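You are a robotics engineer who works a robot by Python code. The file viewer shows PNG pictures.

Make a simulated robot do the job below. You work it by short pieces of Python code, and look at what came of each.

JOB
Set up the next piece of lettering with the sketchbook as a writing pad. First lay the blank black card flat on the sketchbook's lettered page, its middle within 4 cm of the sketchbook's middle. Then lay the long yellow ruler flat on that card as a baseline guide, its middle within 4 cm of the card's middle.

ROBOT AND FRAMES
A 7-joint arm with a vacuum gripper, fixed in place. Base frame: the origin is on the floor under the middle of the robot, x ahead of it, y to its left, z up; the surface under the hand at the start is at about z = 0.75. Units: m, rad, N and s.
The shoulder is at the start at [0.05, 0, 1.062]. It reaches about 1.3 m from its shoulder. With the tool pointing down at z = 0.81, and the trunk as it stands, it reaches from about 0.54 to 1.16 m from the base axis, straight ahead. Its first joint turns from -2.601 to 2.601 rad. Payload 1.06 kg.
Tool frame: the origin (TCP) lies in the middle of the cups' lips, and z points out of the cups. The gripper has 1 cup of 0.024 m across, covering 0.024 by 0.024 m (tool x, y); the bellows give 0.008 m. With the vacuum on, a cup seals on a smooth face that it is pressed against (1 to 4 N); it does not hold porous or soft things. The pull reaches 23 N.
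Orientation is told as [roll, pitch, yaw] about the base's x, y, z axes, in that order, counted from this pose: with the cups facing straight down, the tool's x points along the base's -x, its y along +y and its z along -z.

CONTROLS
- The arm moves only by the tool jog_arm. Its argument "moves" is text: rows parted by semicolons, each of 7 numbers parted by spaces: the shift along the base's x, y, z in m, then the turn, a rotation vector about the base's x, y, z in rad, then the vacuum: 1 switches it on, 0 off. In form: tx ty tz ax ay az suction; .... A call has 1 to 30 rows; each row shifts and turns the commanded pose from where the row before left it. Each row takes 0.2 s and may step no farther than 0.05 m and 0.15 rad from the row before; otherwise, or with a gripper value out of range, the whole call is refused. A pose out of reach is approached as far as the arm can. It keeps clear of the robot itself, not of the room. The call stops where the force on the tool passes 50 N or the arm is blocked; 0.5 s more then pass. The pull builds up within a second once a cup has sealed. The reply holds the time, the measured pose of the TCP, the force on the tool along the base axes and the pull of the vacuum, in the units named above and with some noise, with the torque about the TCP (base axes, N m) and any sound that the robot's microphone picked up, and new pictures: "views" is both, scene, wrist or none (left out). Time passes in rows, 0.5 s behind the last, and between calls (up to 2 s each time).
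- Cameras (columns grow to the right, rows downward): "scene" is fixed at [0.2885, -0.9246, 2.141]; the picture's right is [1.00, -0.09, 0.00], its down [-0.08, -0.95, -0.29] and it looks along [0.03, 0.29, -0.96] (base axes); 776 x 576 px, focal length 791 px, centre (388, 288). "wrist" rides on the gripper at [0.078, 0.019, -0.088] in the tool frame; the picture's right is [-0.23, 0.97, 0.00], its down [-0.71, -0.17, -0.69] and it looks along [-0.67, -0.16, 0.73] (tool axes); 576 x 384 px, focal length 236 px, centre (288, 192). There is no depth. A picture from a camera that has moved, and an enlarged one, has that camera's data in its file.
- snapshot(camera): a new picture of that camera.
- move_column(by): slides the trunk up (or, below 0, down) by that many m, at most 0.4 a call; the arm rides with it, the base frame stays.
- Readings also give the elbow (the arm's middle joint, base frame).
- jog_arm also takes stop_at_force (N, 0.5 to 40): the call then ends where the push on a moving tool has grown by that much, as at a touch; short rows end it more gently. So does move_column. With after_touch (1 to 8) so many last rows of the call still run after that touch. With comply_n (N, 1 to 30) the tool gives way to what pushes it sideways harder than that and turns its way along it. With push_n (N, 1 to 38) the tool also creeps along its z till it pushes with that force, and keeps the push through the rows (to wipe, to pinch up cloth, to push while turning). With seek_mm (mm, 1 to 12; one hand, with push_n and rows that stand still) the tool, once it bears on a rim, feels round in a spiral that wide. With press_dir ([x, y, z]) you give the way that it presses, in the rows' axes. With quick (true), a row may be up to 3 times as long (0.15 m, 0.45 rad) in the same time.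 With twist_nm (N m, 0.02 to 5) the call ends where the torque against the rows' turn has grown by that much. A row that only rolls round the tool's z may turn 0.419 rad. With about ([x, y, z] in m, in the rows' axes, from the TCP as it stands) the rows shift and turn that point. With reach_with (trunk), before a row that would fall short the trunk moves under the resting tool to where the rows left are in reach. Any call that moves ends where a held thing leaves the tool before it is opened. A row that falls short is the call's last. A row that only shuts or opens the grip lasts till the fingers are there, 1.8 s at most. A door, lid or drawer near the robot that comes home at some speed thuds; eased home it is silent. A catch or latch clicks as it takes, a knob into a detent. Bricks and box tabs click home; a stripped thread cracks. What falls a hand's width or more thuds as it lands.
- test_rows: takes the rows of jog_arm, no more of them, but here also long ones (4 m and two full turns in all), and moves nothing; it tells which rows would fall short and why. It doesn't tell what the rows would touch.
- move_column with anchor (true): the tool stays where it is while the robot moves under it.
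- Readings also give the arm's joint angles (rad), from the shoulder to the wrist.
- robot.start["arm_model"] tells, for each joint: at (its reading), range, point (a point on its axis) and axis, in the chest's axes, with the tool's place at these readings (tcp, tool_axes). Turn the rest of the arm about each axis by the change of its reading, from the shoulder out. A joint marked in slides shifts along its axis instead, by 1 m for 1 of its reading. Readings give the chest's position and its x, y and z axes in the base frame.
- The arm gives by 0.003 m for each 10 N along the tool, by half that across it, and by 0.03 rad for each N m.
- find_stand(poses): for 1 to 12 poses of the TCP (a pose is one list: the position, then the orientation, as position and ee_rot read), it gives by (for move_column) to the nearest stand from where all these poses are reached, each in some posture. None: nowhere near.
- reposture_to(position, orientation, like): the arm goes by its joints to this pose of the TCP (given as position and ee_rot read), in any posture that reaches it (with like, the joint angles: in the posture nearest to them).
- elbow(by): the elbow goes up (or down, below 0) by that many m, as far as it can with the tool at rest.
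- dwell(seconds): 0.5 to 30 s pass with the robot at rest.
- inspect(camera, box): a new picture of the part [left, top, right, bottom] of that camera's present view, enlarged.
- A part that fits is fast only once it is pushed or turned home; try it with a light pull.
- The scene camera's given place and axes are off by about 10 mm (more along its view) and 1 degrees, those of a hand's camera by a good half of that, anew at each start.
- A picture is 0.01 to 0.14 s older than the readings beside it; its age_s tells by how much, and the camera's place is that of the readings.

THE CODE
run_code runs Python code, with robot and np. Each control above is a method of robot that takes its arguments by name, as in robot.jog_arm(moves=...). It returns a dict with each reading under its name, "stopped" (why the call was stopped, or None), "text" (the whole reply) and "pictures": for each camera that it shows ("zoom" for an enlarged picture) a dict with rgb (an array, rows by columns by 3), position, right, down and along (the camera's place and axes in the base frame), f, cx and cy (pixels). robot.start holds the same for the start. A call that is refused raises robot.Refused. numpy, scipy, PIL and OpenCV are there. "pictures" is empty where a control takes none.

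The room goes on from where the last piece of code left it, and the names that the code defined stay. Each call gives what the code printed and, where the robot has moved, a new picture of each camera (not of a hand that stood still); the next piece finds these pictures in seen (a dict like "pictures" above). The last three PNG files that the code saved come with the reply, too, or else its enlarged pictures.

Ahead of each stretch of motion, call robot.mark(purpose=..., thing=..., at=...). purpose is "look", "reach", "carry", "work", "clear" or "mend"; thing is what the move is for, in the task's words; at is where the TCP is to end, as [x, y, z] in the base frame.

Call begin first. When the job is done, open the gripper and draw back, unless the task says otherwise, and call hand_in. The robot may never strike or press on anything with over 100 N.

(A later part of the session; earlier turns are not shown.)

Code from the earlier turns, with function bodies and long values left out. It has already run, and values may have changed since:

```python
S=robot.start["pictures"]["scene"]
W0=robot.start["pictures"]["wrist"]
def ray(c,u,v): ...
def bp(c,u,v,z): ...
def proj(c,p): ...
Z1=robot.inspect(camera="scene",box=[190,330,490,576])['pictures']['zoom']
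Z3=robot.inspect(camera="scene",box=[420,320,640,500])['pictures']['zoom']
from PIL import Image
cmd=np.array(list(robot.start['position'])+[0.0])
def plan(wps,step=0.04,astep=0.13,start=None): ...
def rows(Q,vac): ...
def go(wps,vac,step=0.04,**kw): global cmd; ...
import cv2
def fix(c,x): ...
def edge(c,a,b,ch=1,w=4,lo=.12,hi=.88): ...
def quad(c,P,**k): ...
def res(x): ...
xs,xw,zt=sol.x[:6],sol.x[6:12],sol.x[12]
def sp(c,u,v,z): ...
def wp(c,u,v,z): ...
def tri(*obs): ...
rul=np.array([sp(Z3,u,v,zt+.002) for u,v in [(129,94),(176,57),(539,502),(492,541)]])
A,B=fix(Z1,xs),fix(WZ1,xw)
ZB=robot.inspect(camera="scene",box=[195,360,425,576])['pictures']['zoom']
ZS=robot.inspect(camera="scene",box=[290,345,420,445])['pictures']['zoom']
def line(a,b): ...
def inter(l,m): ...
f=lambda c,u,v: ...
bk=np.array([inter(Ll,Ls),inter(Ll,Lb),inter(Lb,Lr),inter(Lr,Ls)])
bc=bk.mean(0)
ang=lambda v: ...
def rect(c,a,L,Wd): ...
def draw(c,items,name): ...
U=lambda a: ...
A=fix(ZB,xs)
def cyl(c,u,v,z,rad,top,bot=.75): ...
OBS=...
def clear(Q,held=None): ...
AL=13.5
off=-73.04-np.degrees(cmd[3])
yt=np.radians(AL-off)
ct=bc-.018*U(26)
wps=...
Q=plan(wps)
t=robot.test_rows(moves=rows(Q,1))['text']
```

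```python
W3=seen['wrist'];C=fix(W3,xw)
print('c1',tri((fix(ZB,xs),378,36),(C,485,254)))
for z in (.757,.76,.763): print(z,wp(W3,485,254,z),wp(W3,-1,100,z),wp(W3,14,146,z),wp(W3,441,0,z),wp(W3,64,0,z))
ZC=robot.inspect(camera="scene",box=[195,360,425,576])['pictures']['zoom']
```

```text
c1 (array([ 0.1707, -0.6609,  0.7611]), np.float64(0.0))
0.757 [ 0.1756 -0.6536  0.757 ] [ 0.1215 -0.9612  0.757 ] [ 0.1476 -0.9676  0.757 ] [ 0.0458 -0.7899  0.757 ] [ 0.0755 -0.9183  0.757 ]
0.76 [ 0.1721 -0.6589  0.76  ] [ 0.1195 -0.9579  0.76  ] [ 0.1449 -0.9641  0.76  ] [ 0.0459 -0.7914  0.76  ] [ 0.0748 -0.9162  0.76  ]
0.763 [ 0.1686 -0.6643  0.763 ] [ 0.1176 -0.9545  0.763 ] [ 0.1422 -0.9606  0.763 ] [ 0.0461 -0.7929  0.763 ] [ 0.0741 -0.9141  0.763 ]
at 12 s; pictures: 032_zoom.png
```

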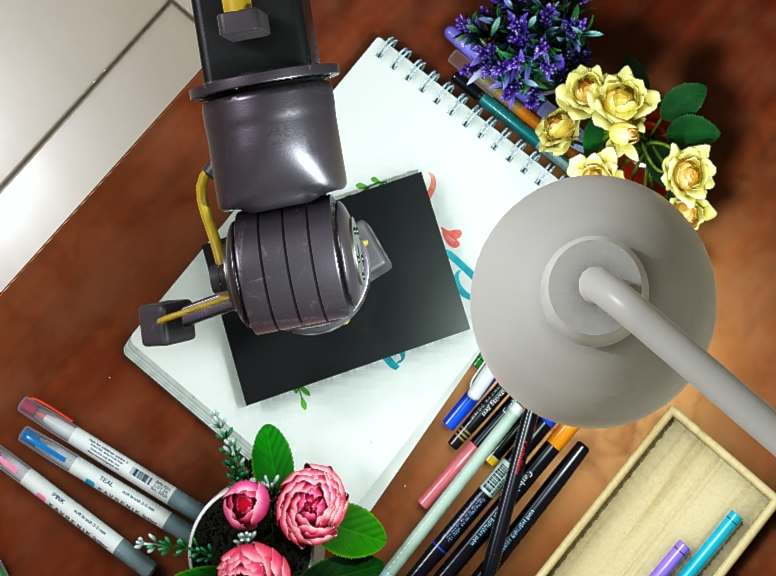

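```python
robot.mark(purpose="carry",thing="blank black card",at=[float(ct[0]),float(ct[1]),0.761])
r=go([[ct[0],ct[1],.752,yt]],1,step=0.003,stop_at_force=2.0)
if r['stopped'] and r['position'][2]<0.766:
    robot.mark(purpose="clear",thing="blank black card",at=[float(a) for a in r['position']])
    r=robot.jog_arm(moves="; ".join(["0 0 0 0 0 0 0"]*2));print(r['text'])
```

```text
t: 14.0
position: [0.1348, -0.8228, 0.7639]
ee_rot: [0.004, 0.002, 0.462]
wrist_force: [0.0, 0.0, -0.4]
ft_torque: [0.02, -0.01, -0.01]
pull: 15.9
joint angles: [1.47, 1.443, 0.155, 0.199, 0.0, -1.447, -1.93]
elbow: [0.1236, -0.7251, 0.9688]
joints allow a turn about the tool's z of: [4.887, -1.047]
trunk travel left (down, up): [-0.557, 0.153]
chest position: [0.0011, 0.0001, 1.0615]
chest axes: [[1.0, 0.0, 0.0], [0.0, 1.0, 0.0], [0.0, 0.0, 1.0]]
stopped in row 8: the force on the tool changed by as much as was asked; the commanded pose now lies on the row's line, as far along as the tool got
t: 14.7
position: [0.1348, -0.8228, 0.764]
ee_rot: [0.002, 0.002, 0.462]
wrist_force: [0.2, 1.2, 0.7]
mean force: [-0.1, -0.08, 0.72]
ft_torque: [0.0, -0.01, 0.0]
pull: 0.1
joint angles: [1.47, 1.443, 0.155, 0.199, 0.0, -1.447, -1.93]
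elbow: [0.1236, -0.7251, 0.9688]
joints allow a turn about the tool's z of: [4.887, -1.047]
trunk travel left (down, up): [-0.557, 0.153]
chest position: [0.0011, 0.0, 1.0616]
chest axes: [[1.0, 0.0, 0.0], [0.0, 1.0, 0.0], [0.0, 0.0, 1.0]]
at 15 s; pictures: scene, wrist
```

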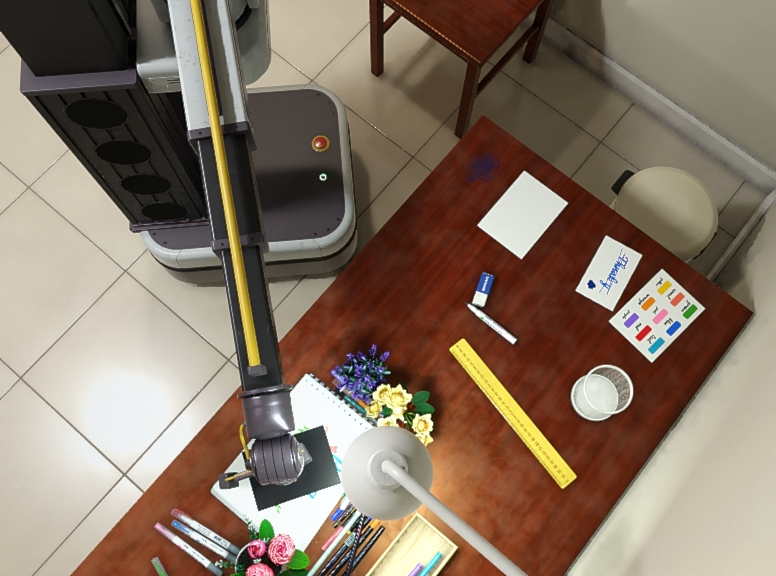

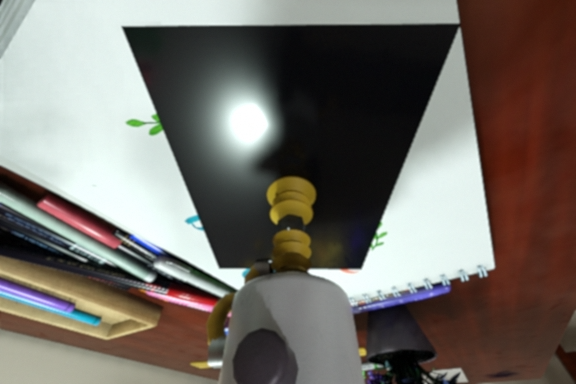

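```python
rc=rul.mean(0)[:2]; yr=np.radians(-70)
wps=[[.136,-.818,.80,cmd[3]],[.175,-.735,.91,0.15],[.30,-.665,.945,-.4],[.47,-.72,.895,-1.05],[rc[0],rc[1],.80,yr]]
Q=plan(wps);print(len(Q));clear(Q);t=robot.test_rows(moves=rows(Q,0))['text'];print(t)
assert 'every row' in t
robot.mark(purpose="reach",thing="long yellow ruler",at=[float(rc[0]),float(rc[1]),0.752])
r=go(wps,0)
```

```text
20
lav (np.float64(0.031), 'cup', array([ 0.193, -0.718,  0.92 ,  0.055]))
rose (np.float64(0.039), 'cup', array([ 0.415, -0.695,  0.921, -0.853]))
rose1 (np.float64(0.061), 'box', array([ 0.145, -0.793,  0.849,  0.391]))
pink (np.float64(0.043), 'wrist', array([ 0.135, -0.822,  0.768,  0.462]))
leaf (np.float64(0.027), 'wrist', array([ 0.135, -0.823,  0.764,  0.462]))
sprig (np.float64(0.03), 'cam', array([ 0.135, -0.822,  0.768,  0.462]))
lamp (np.float64(0.048), 'wrist', array([ 0.142, -0.801,  0.839,  0.419]))
cup (np.float64(0.052), 'wrist', array([ 0.529, -0.76 ,  0.8  , -1.222]))
pot (np.float64(0.066), 'wrist', array([ 0.135, -0.823,  0.764,  0.462]))
every row is in reach
t: 19.1
position: [0.5251, -0.7597, 0.7979]
ee_rot: [0.002, 0.0, -1.219]
wrist_force: [1.3, -0.2, -0.6]
ft_torque: [-0.01, 0.03, 0.01]
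pull: 0.1
joint angles: [1.011, 1.491, 0.192, 0.229, 0.002, -1.491, 0.208]
elbow: [0.4738, -0.674, 0.9986]
joints allow a turn about the tool's z of: [2.793, -3.142]
trunk travel left (down, up): [-0.557, 0.153]
chest position: [0.0011, 0.0, 1.0616]
chest axes: [[1.0, 0.0, 0.0], [0.0, 1.0, 0.0], [0.0, 0.0, 1.0]]
at 19 s; pictures: scene, wrist
```

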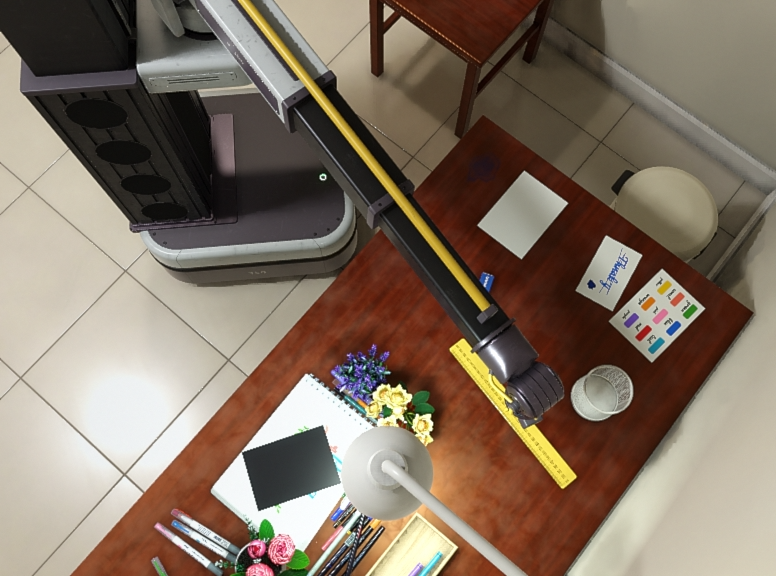

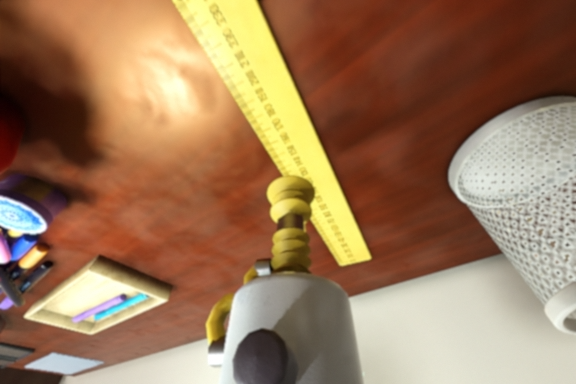

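```python
W4=seen['wrist'];C=fix(W4,xw)
s=robot.snapshot(camera='wrist');print(s['text']);print(W4['position'],cmd)
def tcp_of(c):
    M=np.array([c['right'],c['down'],c['along']]).T; M0=np.array([W0['right'],W0['down'],W0['along']]).T
    return c['position']+M@(M0.T@(np.array(robot.start['position'])-W0['position']))
print('tcp',tcp_of(W4),proj(C,tcp_of(W4)),proj(W4,tcp_of(W4)))
l1=edge(W4,(171,0),(282,176));l2=edge(W4,(258,0),(372,260))
for z in (.750,.753):
  P=[[wp(W4,*inter(l,[0,1,-v]),z)[:2] for v in (10,170)] for l in (l1,l2)]
  n=U(-57.6+90);print(z,[[round((p-rc)@n,4) for p in pp] for pp in P],[ang(pp[1]-pp[0]) for pp in P],(wp(W4,356,263,z)[:2]-rc)@U(-57.6))
ZD=robot.inspect(camera="scene",box=[195,360,425,576])['pictures']['zoom']
ZW=robot.inspect(camera="wrist",box=[160,40,400,220])['pictures']['zoom']
print(proj(fix(ZW,xw),[*rc,.752]),proj(fix(ZW,xw),tcp_of(W4)))
```

```text
taken
[ 0.5177 -0.6812  0.885 ] [ 0.5286 -0.7597  0.8    -1.2217]
tcp [ 0.5281 -0.7604  0.7964] [289.8692 196.1486] [290.5565 187.1792]
0.75 [[np.float64(-0.0156), np.float64(-0.0159)], [np.float64(0.0178), np.float64(0.0183)]] [np.float64(-57.781607208386404), np.float64(-57.29895978917641)] 0.15838493996516423
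0.753 [[np.float64(-0.0145), np.float64(-0.0148)], [np.float64(0.0182), np.float64(0.0187)]] [np.float64(-57.78160720838637), np.float64(-57.29895978917649)] 0.1531567946595836
[311.5869 230.8013] [309.087 333.149]
at 19 s; pictures: 040_zoom.png, 041_zoom.png
```

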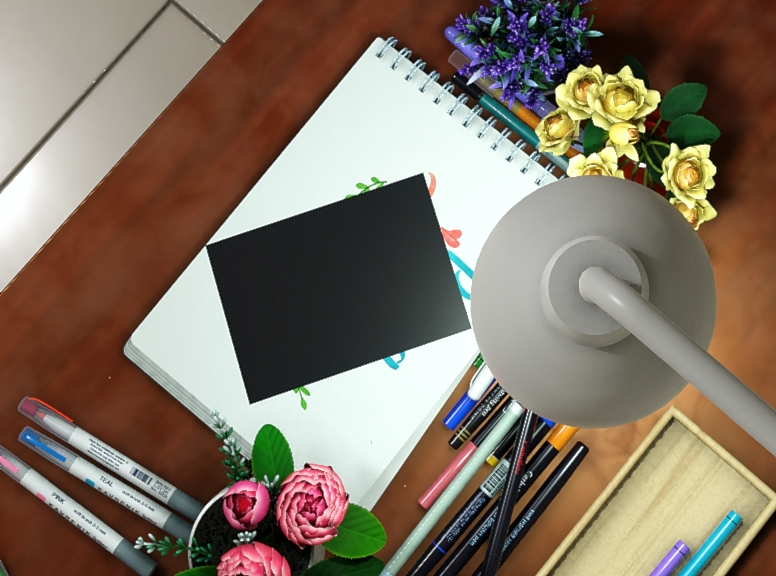

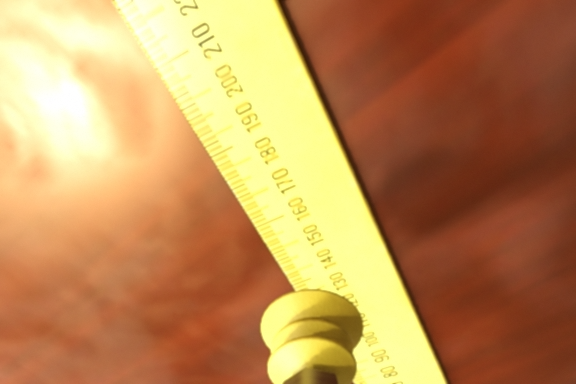

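```python
g=rc+U(32.4)*.0025
robot.mark(purpose="reach",thing="long yellow ruler",at=[float(g[0]),float(g[1]),0.752])
r=go([[g[0],g[1],.766,yr]],0,step=0.03)
r=go([[g[0],g[1],.742,yr]],0,step=0.003,stop_at_force=2.0)
if r['stopped']:
    r=robot.jog_arm(moves="; ".join(["0 0 0 0 0 0 1"]*3));print(r['text'])
```

```text
t: 20.1
position: [0.5287, -0.759, 0.7643]
ee_rot: [0.002, 0.0, -1.219]
wrist_force: [0.5, -0.6, 0.5]
ft_torque: [-0.02, 0.02, -0.01]
pull: 0.1
joint angles: [1.009, 1.456, 0.194, 0.23, 0.002, -1.456, 0.209]
elbow: [0.4761, -0.6742, 0.9703]
joints allow a turn about the tool's z of: [2.793, -3.142]
trunk travel left (down, up): [-0.557, 0.153]
chest position: [0.0011, 0.0, 1.0616]
chest axes: [[1.0, 0.0, 0.0], [0.0, 1.0, 0.0001], [0.0, -0.0001, 1.0]]
t: 22.2
position: [0.5295, -0.7595, 0.751]
ee_rot: [0.002, 0.0, -1.219]
wrist_force: [0.3, 0.1, 1.4]
ft_torque: [0.0, 0.02, -0.02]
pull: 0.1
joint angles: [1.007, 1.44, 0.194, 0.23, 0.002, -1.44, 0.209]
elbow: [0.4768, -0.6758, 0.9552]
joints allow a turn about the tool's z of: [2.793, -3.142]
trunk travel left (down, up): [-0.557, 0.153]
chest position: [0.001, 0.0001, 1.0615]
chest axes: [[1.0, 0.0, 0.0001], [0.0, 1.0, 0.0], [-0.0001, 0.0, 1.0]]
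stopped in row 8: the force on the tool changed by as much as was asked; the commanded pose now lies on the row's line, as far along as the tool got
t: 23.4
position: [0.5295, -0.7595, 0.7509]
ee_rot: [0.002, 0.0, -1.219]
wrist_force: [0.6, -0.5, 1.9]
mean force: [0.17, -0.05, 1.53]
ft_torque: [0.02, 0.01, -0.01]
pull: 22.6
joint angles: [1.007, 1.44, 0.194, 0.23, 0.002, -1.44, 0.209]
elbow: [0.4768, -0.6758, 0.9552]
joints allow a turn about the tool's z of: [2.793, -3.142]
trunk travel left (down, up): [-0.557, 0.153]
chest position: [0.001, 0.0002, 1.0616]
chest axes: [[1.0, 0.0, 0.0001], [0.0, 1.0, -0.0001], [-0.0001, 0.0001, 1.0]]
at 23 s; pictures: scene, wrist
```

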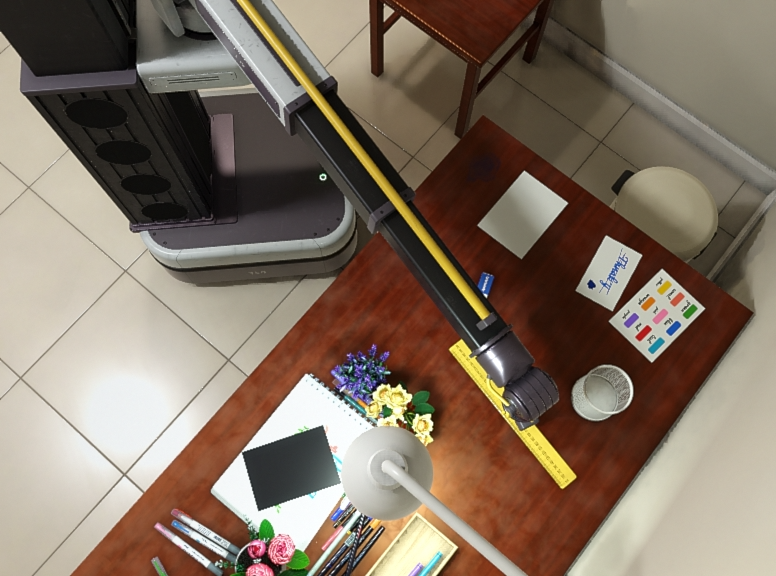

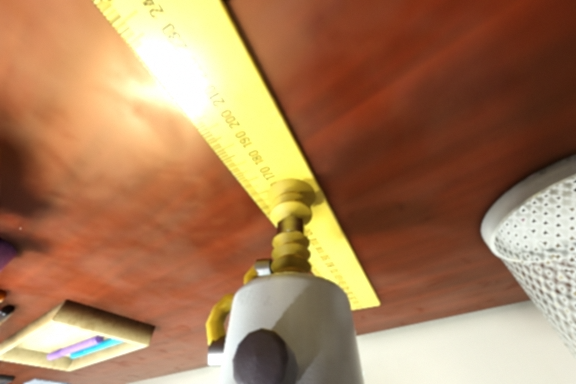

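```python
zb=.763
cq=quad(ZD,[(207,245),(425,173),(470,328),(251,403)]);cp=np.array([sp(ZD,*uv,zb)[:2] for uv in cq]);cm=cp.mean(0);ca=ang(cp[1]-cp[0]+cp[2]-cp[3])
print(cm,ca,'card-book',np.linalg.norm(cm-bc))
rt=cm-.024*U(ca+3);print(rt)
draw(ZD,[(bk,(0,255,0)),(cp,(255,255,255)),(rect(rt,ca,.311,.034),(255,160,0))],'plan.png')
offr=-57.6-np.degrees(cmd[3]);y2=np.radians(ca-offr);print(offr,y2)
OBS['rose2']=cyl(ZS,578,460,.85,.02,.88)
wps=[[.528,-.757,.79,cmd[3]],[.47,-.715,.90,-1.08],[.31,-.665,.945,-.65],[.16,-.725,.93,-.22],[.10,-.805,.86,y2-.03],[rt[0]-.002,rt[1]+.002,.80,y2],[rt[0],rt[1],.781,y2]]
Q=plan(wps,0.035);print(len(Q));clear(Q,(offr,.311,.034));print(robot.test_rows(moves=rows(Q,1))['text'])
```

```text
[ 0.135  -0.8223] 13.3465105672371 card-book 0.016372096768713106
[ 0.112  -0.8291]
12.243555226447349 0.01925020219923728
24
lav (np.float64(0.001), 'held', array([ 0.112, -0.779,  0.891, -0.064]))
rose (np.float64(0.004), 'held', array([ 0.112, -0.779,  0.891, -0.064]))
rose1 (np.float64(0.007), 'held', array([ 0.107, -0.787,  0.883, -0.047]))
pink (np.float64(0.037), 'wrist', array([ 0.112, -0.829,  0.781,  0.019]))
leaf (np.float64(0.026), 'wrist', array([ 0.112, -0.829,  0.781,  0.019]))
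sprig (np.float64(0.025), 'wrist', array([ 0.112, -0.829,  0.781,  0.019]))
lamp (np.float64(0.073), 'box', array([ 0.196, -0.702,  0.937, -0.328]))
cup (np.float64(0.041), 'wrist', array([ 0.53 , -0.76 ,  0.751, -1.219]))
pot (np.float64(0.068), 'wrist', array([ 0.112, -0.829,  0.781,  0.019]))
rose2 (np.float64(0.02), 'held', array([ 0.112, -0.779,  0.891, -0.064]))
every row is in reach
at 23 s; pictures: scene, wrist, plan.png
```

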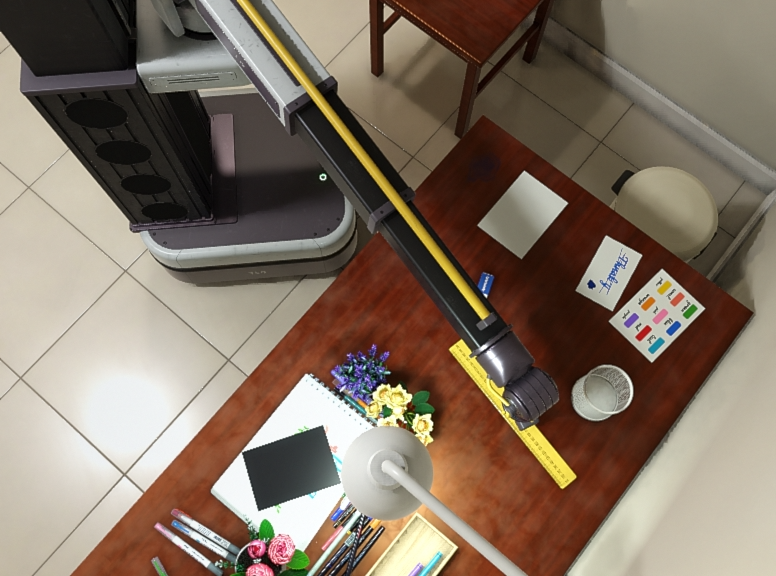

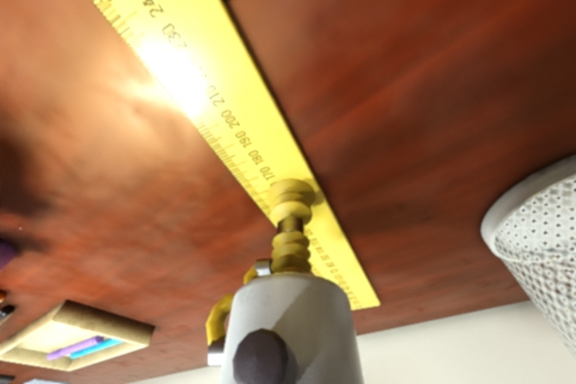

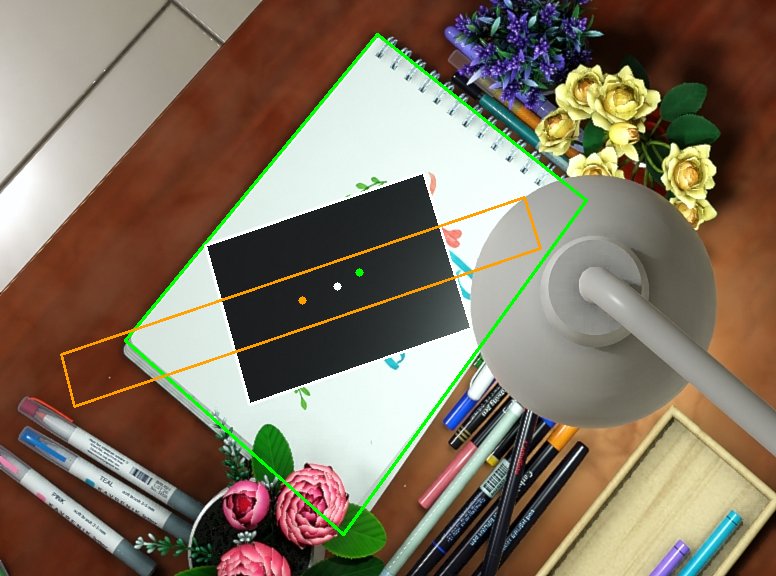

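```python
rt=cm-.022*U(ca+2)
wps=[[.528,-.757,.79,cmd[3]],[.47,-.715,.90,-1.08],[.31,-.67,.95,-.68],[.165,-.735,.95,-.32],[.102,-.815,.905,-.11],[.103,-.828,.83,y2-.02],[rt[0],rt[1],.781,y2]]
Q=plan(wps,0.035);print(len(Q))
import io,contextlib,re
b=io.StringIO()
with contextlib.redirect_stdout(b): clear(Q,(offr,.311,.034))
print(b.getvalue());m=min(float(x) for x in re.findall(r'float64\(([\d.]+)\)',b.getvalue()))
t=robot.test_rows(moves=rows(Q,1))['text'];print(t,m)
if m>=0.02 and 'every row' in t:
    robot.mark(purpose="carry",thing="long yellow ruler",at=[float(rt[0]),float(rt[1]),0.765])
    r=go(wps,1,step=0.035)
```

```text
25
lav (np.float64(0.037), 'held', array([ 0.114, -0.828,  0.781,  0.019]))
rose (np.float64(0.011), 'held', array([ 0.114, -0.828,  0.781,  0.019]))
rose1 (np.float64(0.018), 'held', array([ 0.114, -0.828,  0.781,  0.019]))
pink (np.float64(0.037), 'wrist', array([ 0.112, -0.828,  0.788,  0.018]))
leaf (np.float64(0.027), 'wrist', array([ 0.114, -0.828,  0.781,  0.019]))
sprig (np.float64(0.026), 'wrist', array([ 0.114, -0.828,  0.781,  0.019]))
lamp (np.float64(0.058), 'box', array([ 0.155, -0.744,  0.948, -0.293]))
cup (np.float64(0.041), 'wrist', array([ 0.53 , -0.76 ,  0.751, -1.219]))
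pot (np.float64(0.068), 'wrist', array([ 0.114, -0.828,  0.781,  0.019]))
rose2 (np.float64(0.024), 'held', array([ 0.114, -0.828,  0.781,  0.019]))

every row is in reach 0.011
at 23 s; pictures: scene, wrist
```

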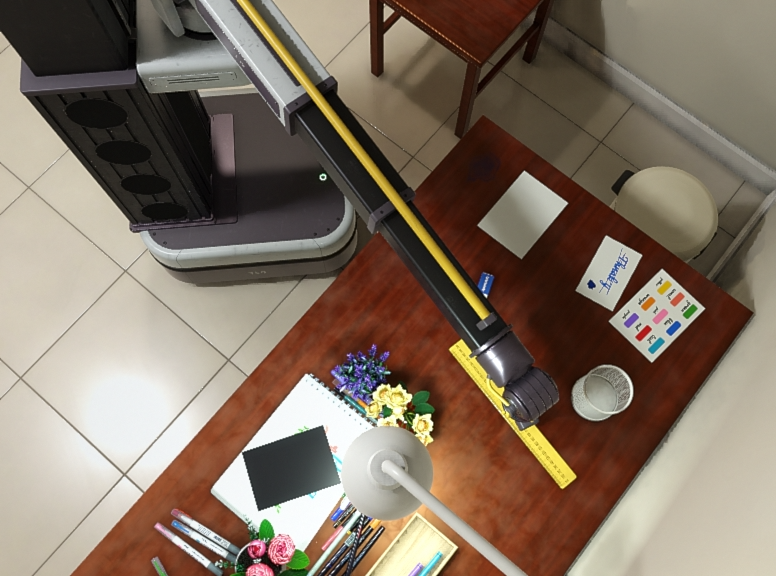

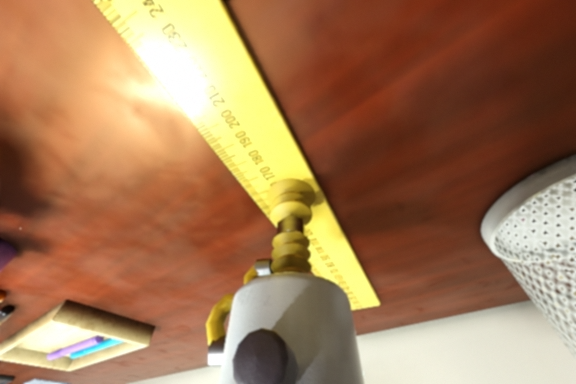

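```python
robot.mark(purpose="carry",thing="long yellow ruler",at=[float(rt[0]),float(rt[1]),0.765])
r=go(wps,1,step=0.035)
ZE=robot.inspect(camera="scene",box=[195,360,425,576])['pictures']['zoom']
```

```text
t: 28.7
position: [0.1142, -0.8284, 0.7805]
ee_rot: [-0.001, 0.0, 0.015]
wrist_force: [0.0, -0.7, 0.5]
ft_torque: [0.0, -0.02, 0.03]
pull: 23.2
joint angles: [1.494, 1.464, 0.162, 0.192, 0.0, -1.463, -1.506]
elbow: [0.1069, -0.728, 0.9829]
joints allow a turn about the tool's z of: [4.363, -1.396]
trunk travel left (down, up): [-0.557, 0.153]
chest position: [0.0011, 0.0002, 1.0616]
chest axes: [[1.0, 0.0, 0.0], [0.0, 1.0, -0.0001], [0.0, 0.0001, 1.0]]
at 29 s; pictures: scene, wrist, 051_zoom.png
```

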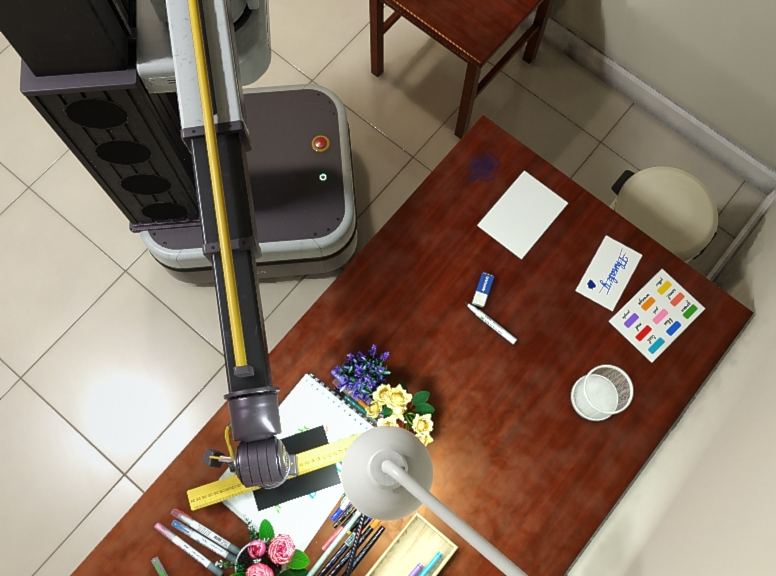

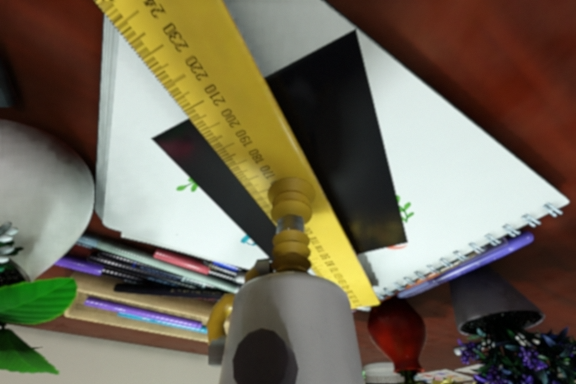

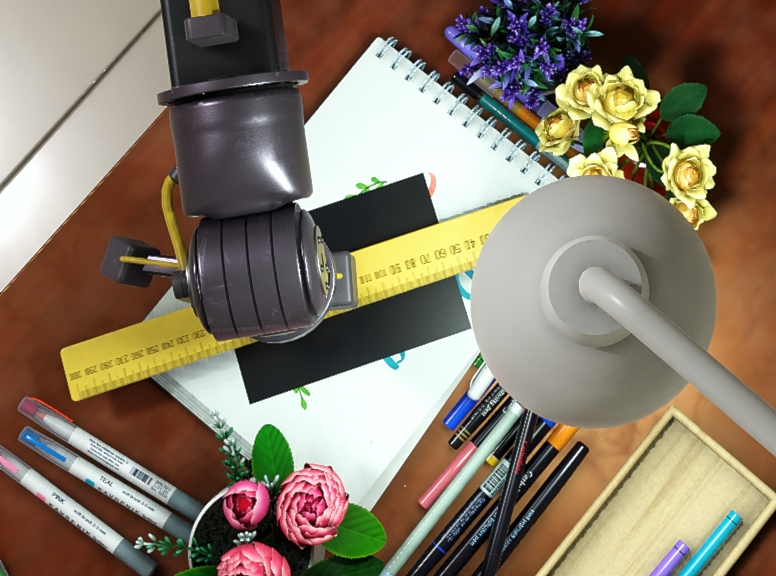

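```python
robot.mark(purpose="carry",thing="long yellow ruler",at=[float(rt[0]),float(rt[1]),0.765])
r=go([[rt[0],rt[1],.756,y2]],1,step=0.003,stop_at_force=2.0)
if r['stopped'] and r['position'][2]<0.7675:
    robot.mark(purpose="clear",thing="long yellow ruler",at=[float(a) for a in r['position']])
    r=robot.jog_arm(moves="; ".join(["0 0 0 0 0 0 0"]*2));print(r['text'])
ZF=robot.inspect(camera="wrist",box=[300,230,450,330])['pictures']['zoom']
```

```text
t: 30.8
position: [0.1127, -0.8277, 0.7656]
ee_rot: [-0.001, 0.0, 0.013]
wrist_force: [-0.1, -0.2, 0.9]
ft_torque: [-0.03, 0.0, -0.03]
pull: 22.9
joint angles: [1.494, 1.447, 0.162, 0.194, 0.0, -1.447, -1.506]
elbow: [0.106, -0.7278, 0.9732]
joints allow a turn about the tool's z of: [4.363, -1.396]
trunk travel left (down, up): [-0.557, 0.153]
chest position: [0.0011, 0.0001, 1.0615]
chest axes: [[1.0, 0.0, 0.0], [0.0, 1.0, 0.0], [0.0, 0.0, 1.0]]
stopped in row 8: the force on the tool changed by as much as was asked; the commanded pose now lies on the row's line, as far along as the tool got
t: 31.8
position: [0.1127, -0.8277, 0.7658]
ee_rot: [-0.001, 0.0, 0.013]
wrist_force: [-0.3, 0.7, 1.2]
mean force: [0.12, 0.08, 0.55]
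ft_torque: [0.04, -0.02, 0.02]
pull: 0.1
joint angles: [1.494, 1.449, 0.162, 0.194, 0.0, -1.449, -1.506]
elbow: [0.106, -0.7278, 0.9732]
joints allow a turn about the tool's z of: [4.363, -1.396]
trunk travel left (down, up): [-0.557, 0.153]
chest position: [0.0011, 0.0, 1.0616]
chest axes: [[1.0, 0.0, 0.0], [0.0, 1.0, 0.0], [0.0, 0.0, 1.0]]
at 32 s; pictures: scene, wrist, 055_zoom.png
```

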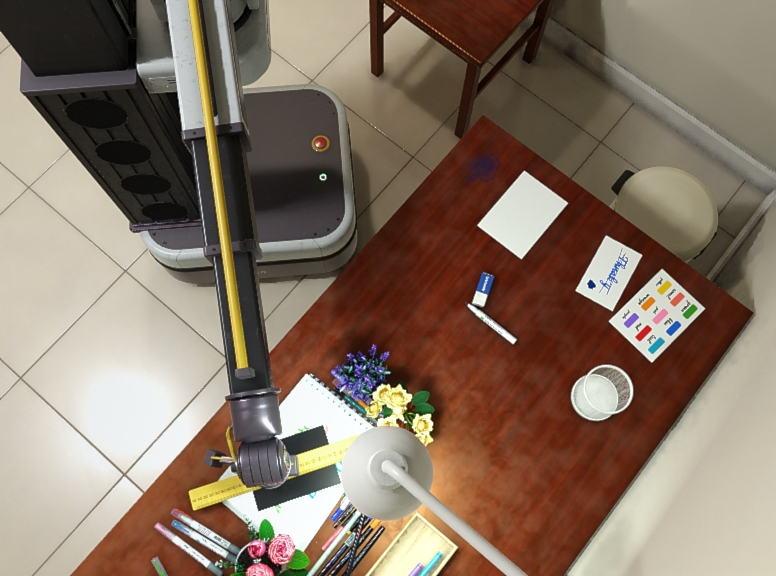

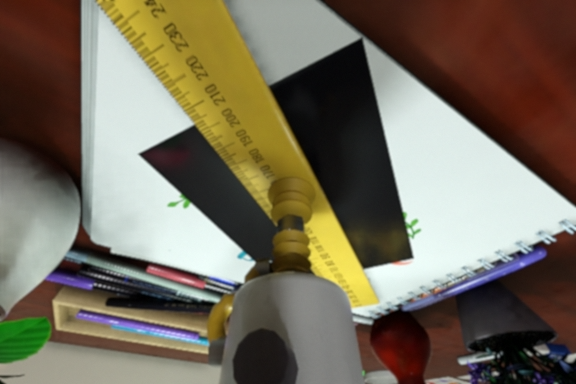

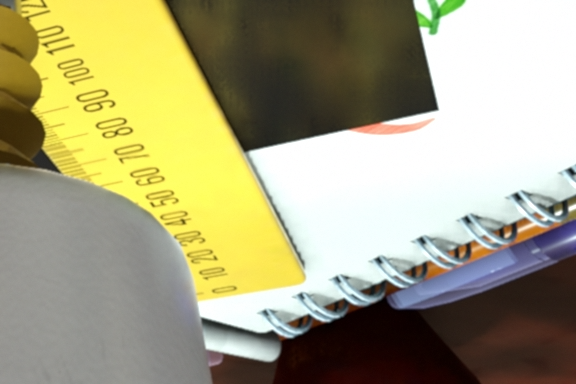

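```python
robot.mark(purpose="clear",thing="long yellow ruler",at=[0.10,-0.68,0.93])
r=go([[cmd[0],cmd[1]+.003,.80,cmd[3]],[.10,-.68,.93,cmd[3]]],0)
ZG=robot.inspect(camera="scene",box=[195,360,425,576])['pictures']['zoom']
a=cv2.GaussianBlur(S['rgb'],(3,3),0).astype(int);b=cv2.GaussianBlur(robot.snapshot(camera='scene')['pictures']['scene']['rgb'],(3,3),0).astype(int)
Image.fromarray(np.uint8(np.clip(np.abs(a-b)*3,0,255))).save('diff.png');Image.fromarray(ZG['rgb']).save('final.png')
```

```text
t: 33.9
position: [0.1004, -0.6797, 0.9308]
ee_rot: [0.001, 0.0, 0.013]
wrist_force: [-0.1, -0.1, 0.5]
ft_torque: [-0.03, 0.02, 0.01]
pull: 0.0
joint angles: [1.497, 1.662, 0.089, 0.117, 0.0, -1.662, -1.51]
elbow: [0.0923, -0.5792, 1.1144]
joints allow a turn about the tool's z of: [4.363, -1.396]
trunk travel left (down, up): [-0.557, 0.153]
chest position: [0.0011, -0.0001, 1.0616]
chest axes: [[1.0, 0.0, 0.0], [0.0, 1.0, 0.0002], [0.0, -0.0002, 1.0]]
at 34 s; pictures: scene, wrist, diff.png, final.png
```

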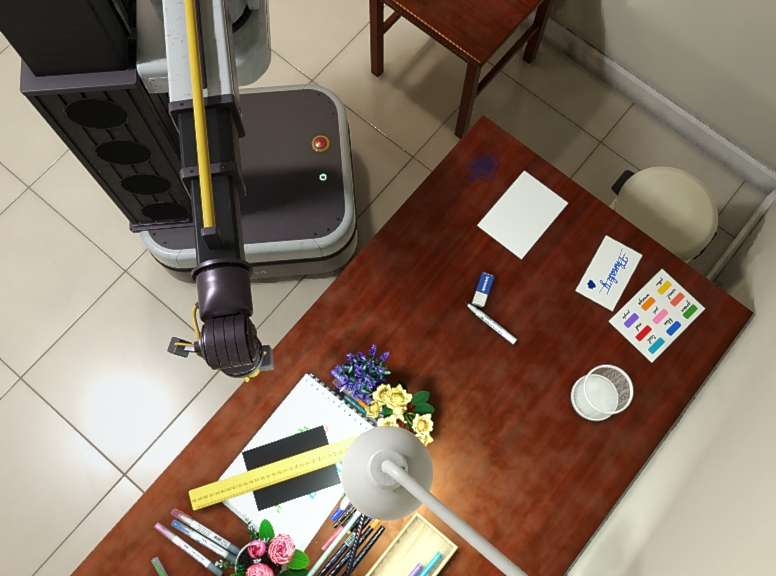

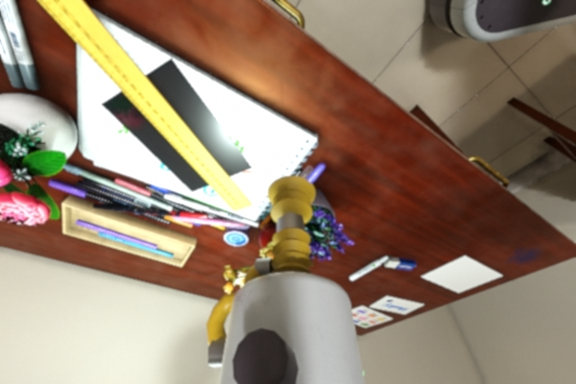

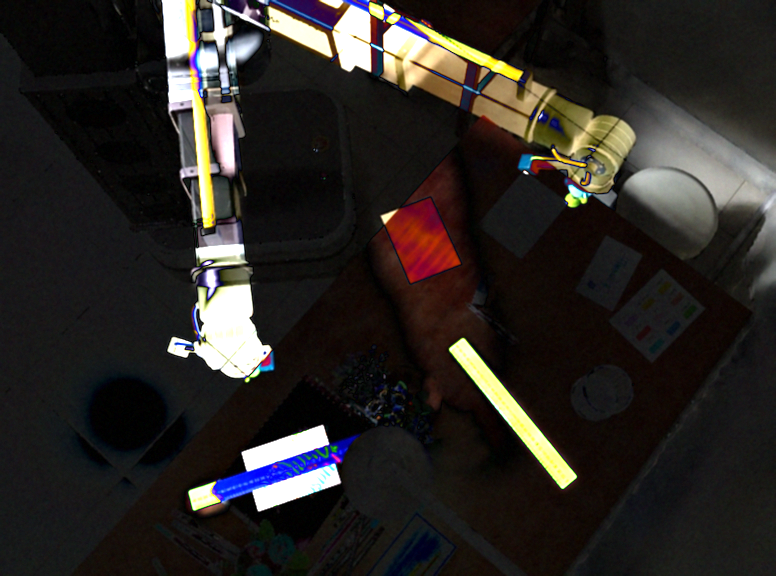

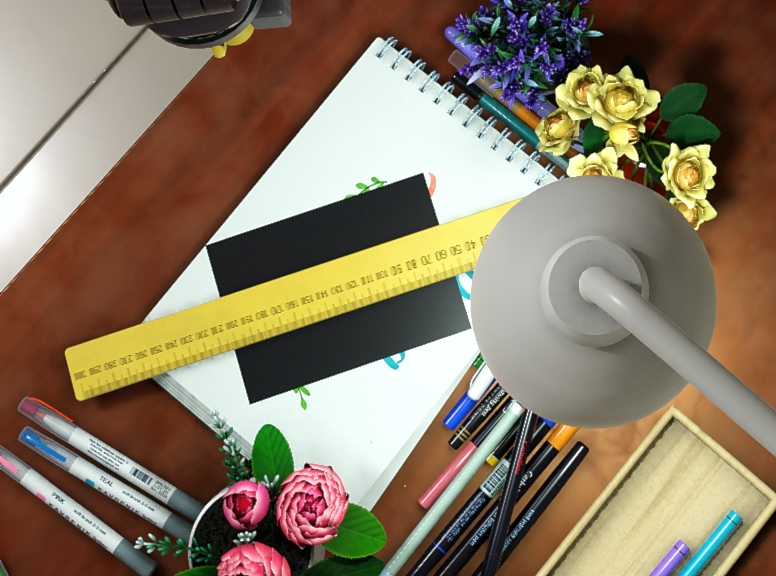

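```python
cm2=np.mean([sp(ZG,u,v,.763)[:2] for u,v in [(207,245),(425,173),(470,328),(251,403)]],0)
e=(sp(ZG,64,349,.765)[:2]+sp(ZG,78,402,.765)[:2])/2
d=sp(ZG,520,199,.765)[:2]-sp(ZG,64,349,.765)[:2];d/=np.linalg.norm(d);rm=e+d*.1555
print('card-book',np.linalg.norm(cm2-bc),'ruler-card',np.linalg.norm(rm-cm2),'angles',ang(d),ca)
```

```text
card-book 0.01582669607954966 ruler-card 0.02165315993423275 angles 12.88742009662663 13.3465105672371
at 34 s; pictures: none, as the robot has not moved
```

Request:
hand_in()

```text
Handed in.
```

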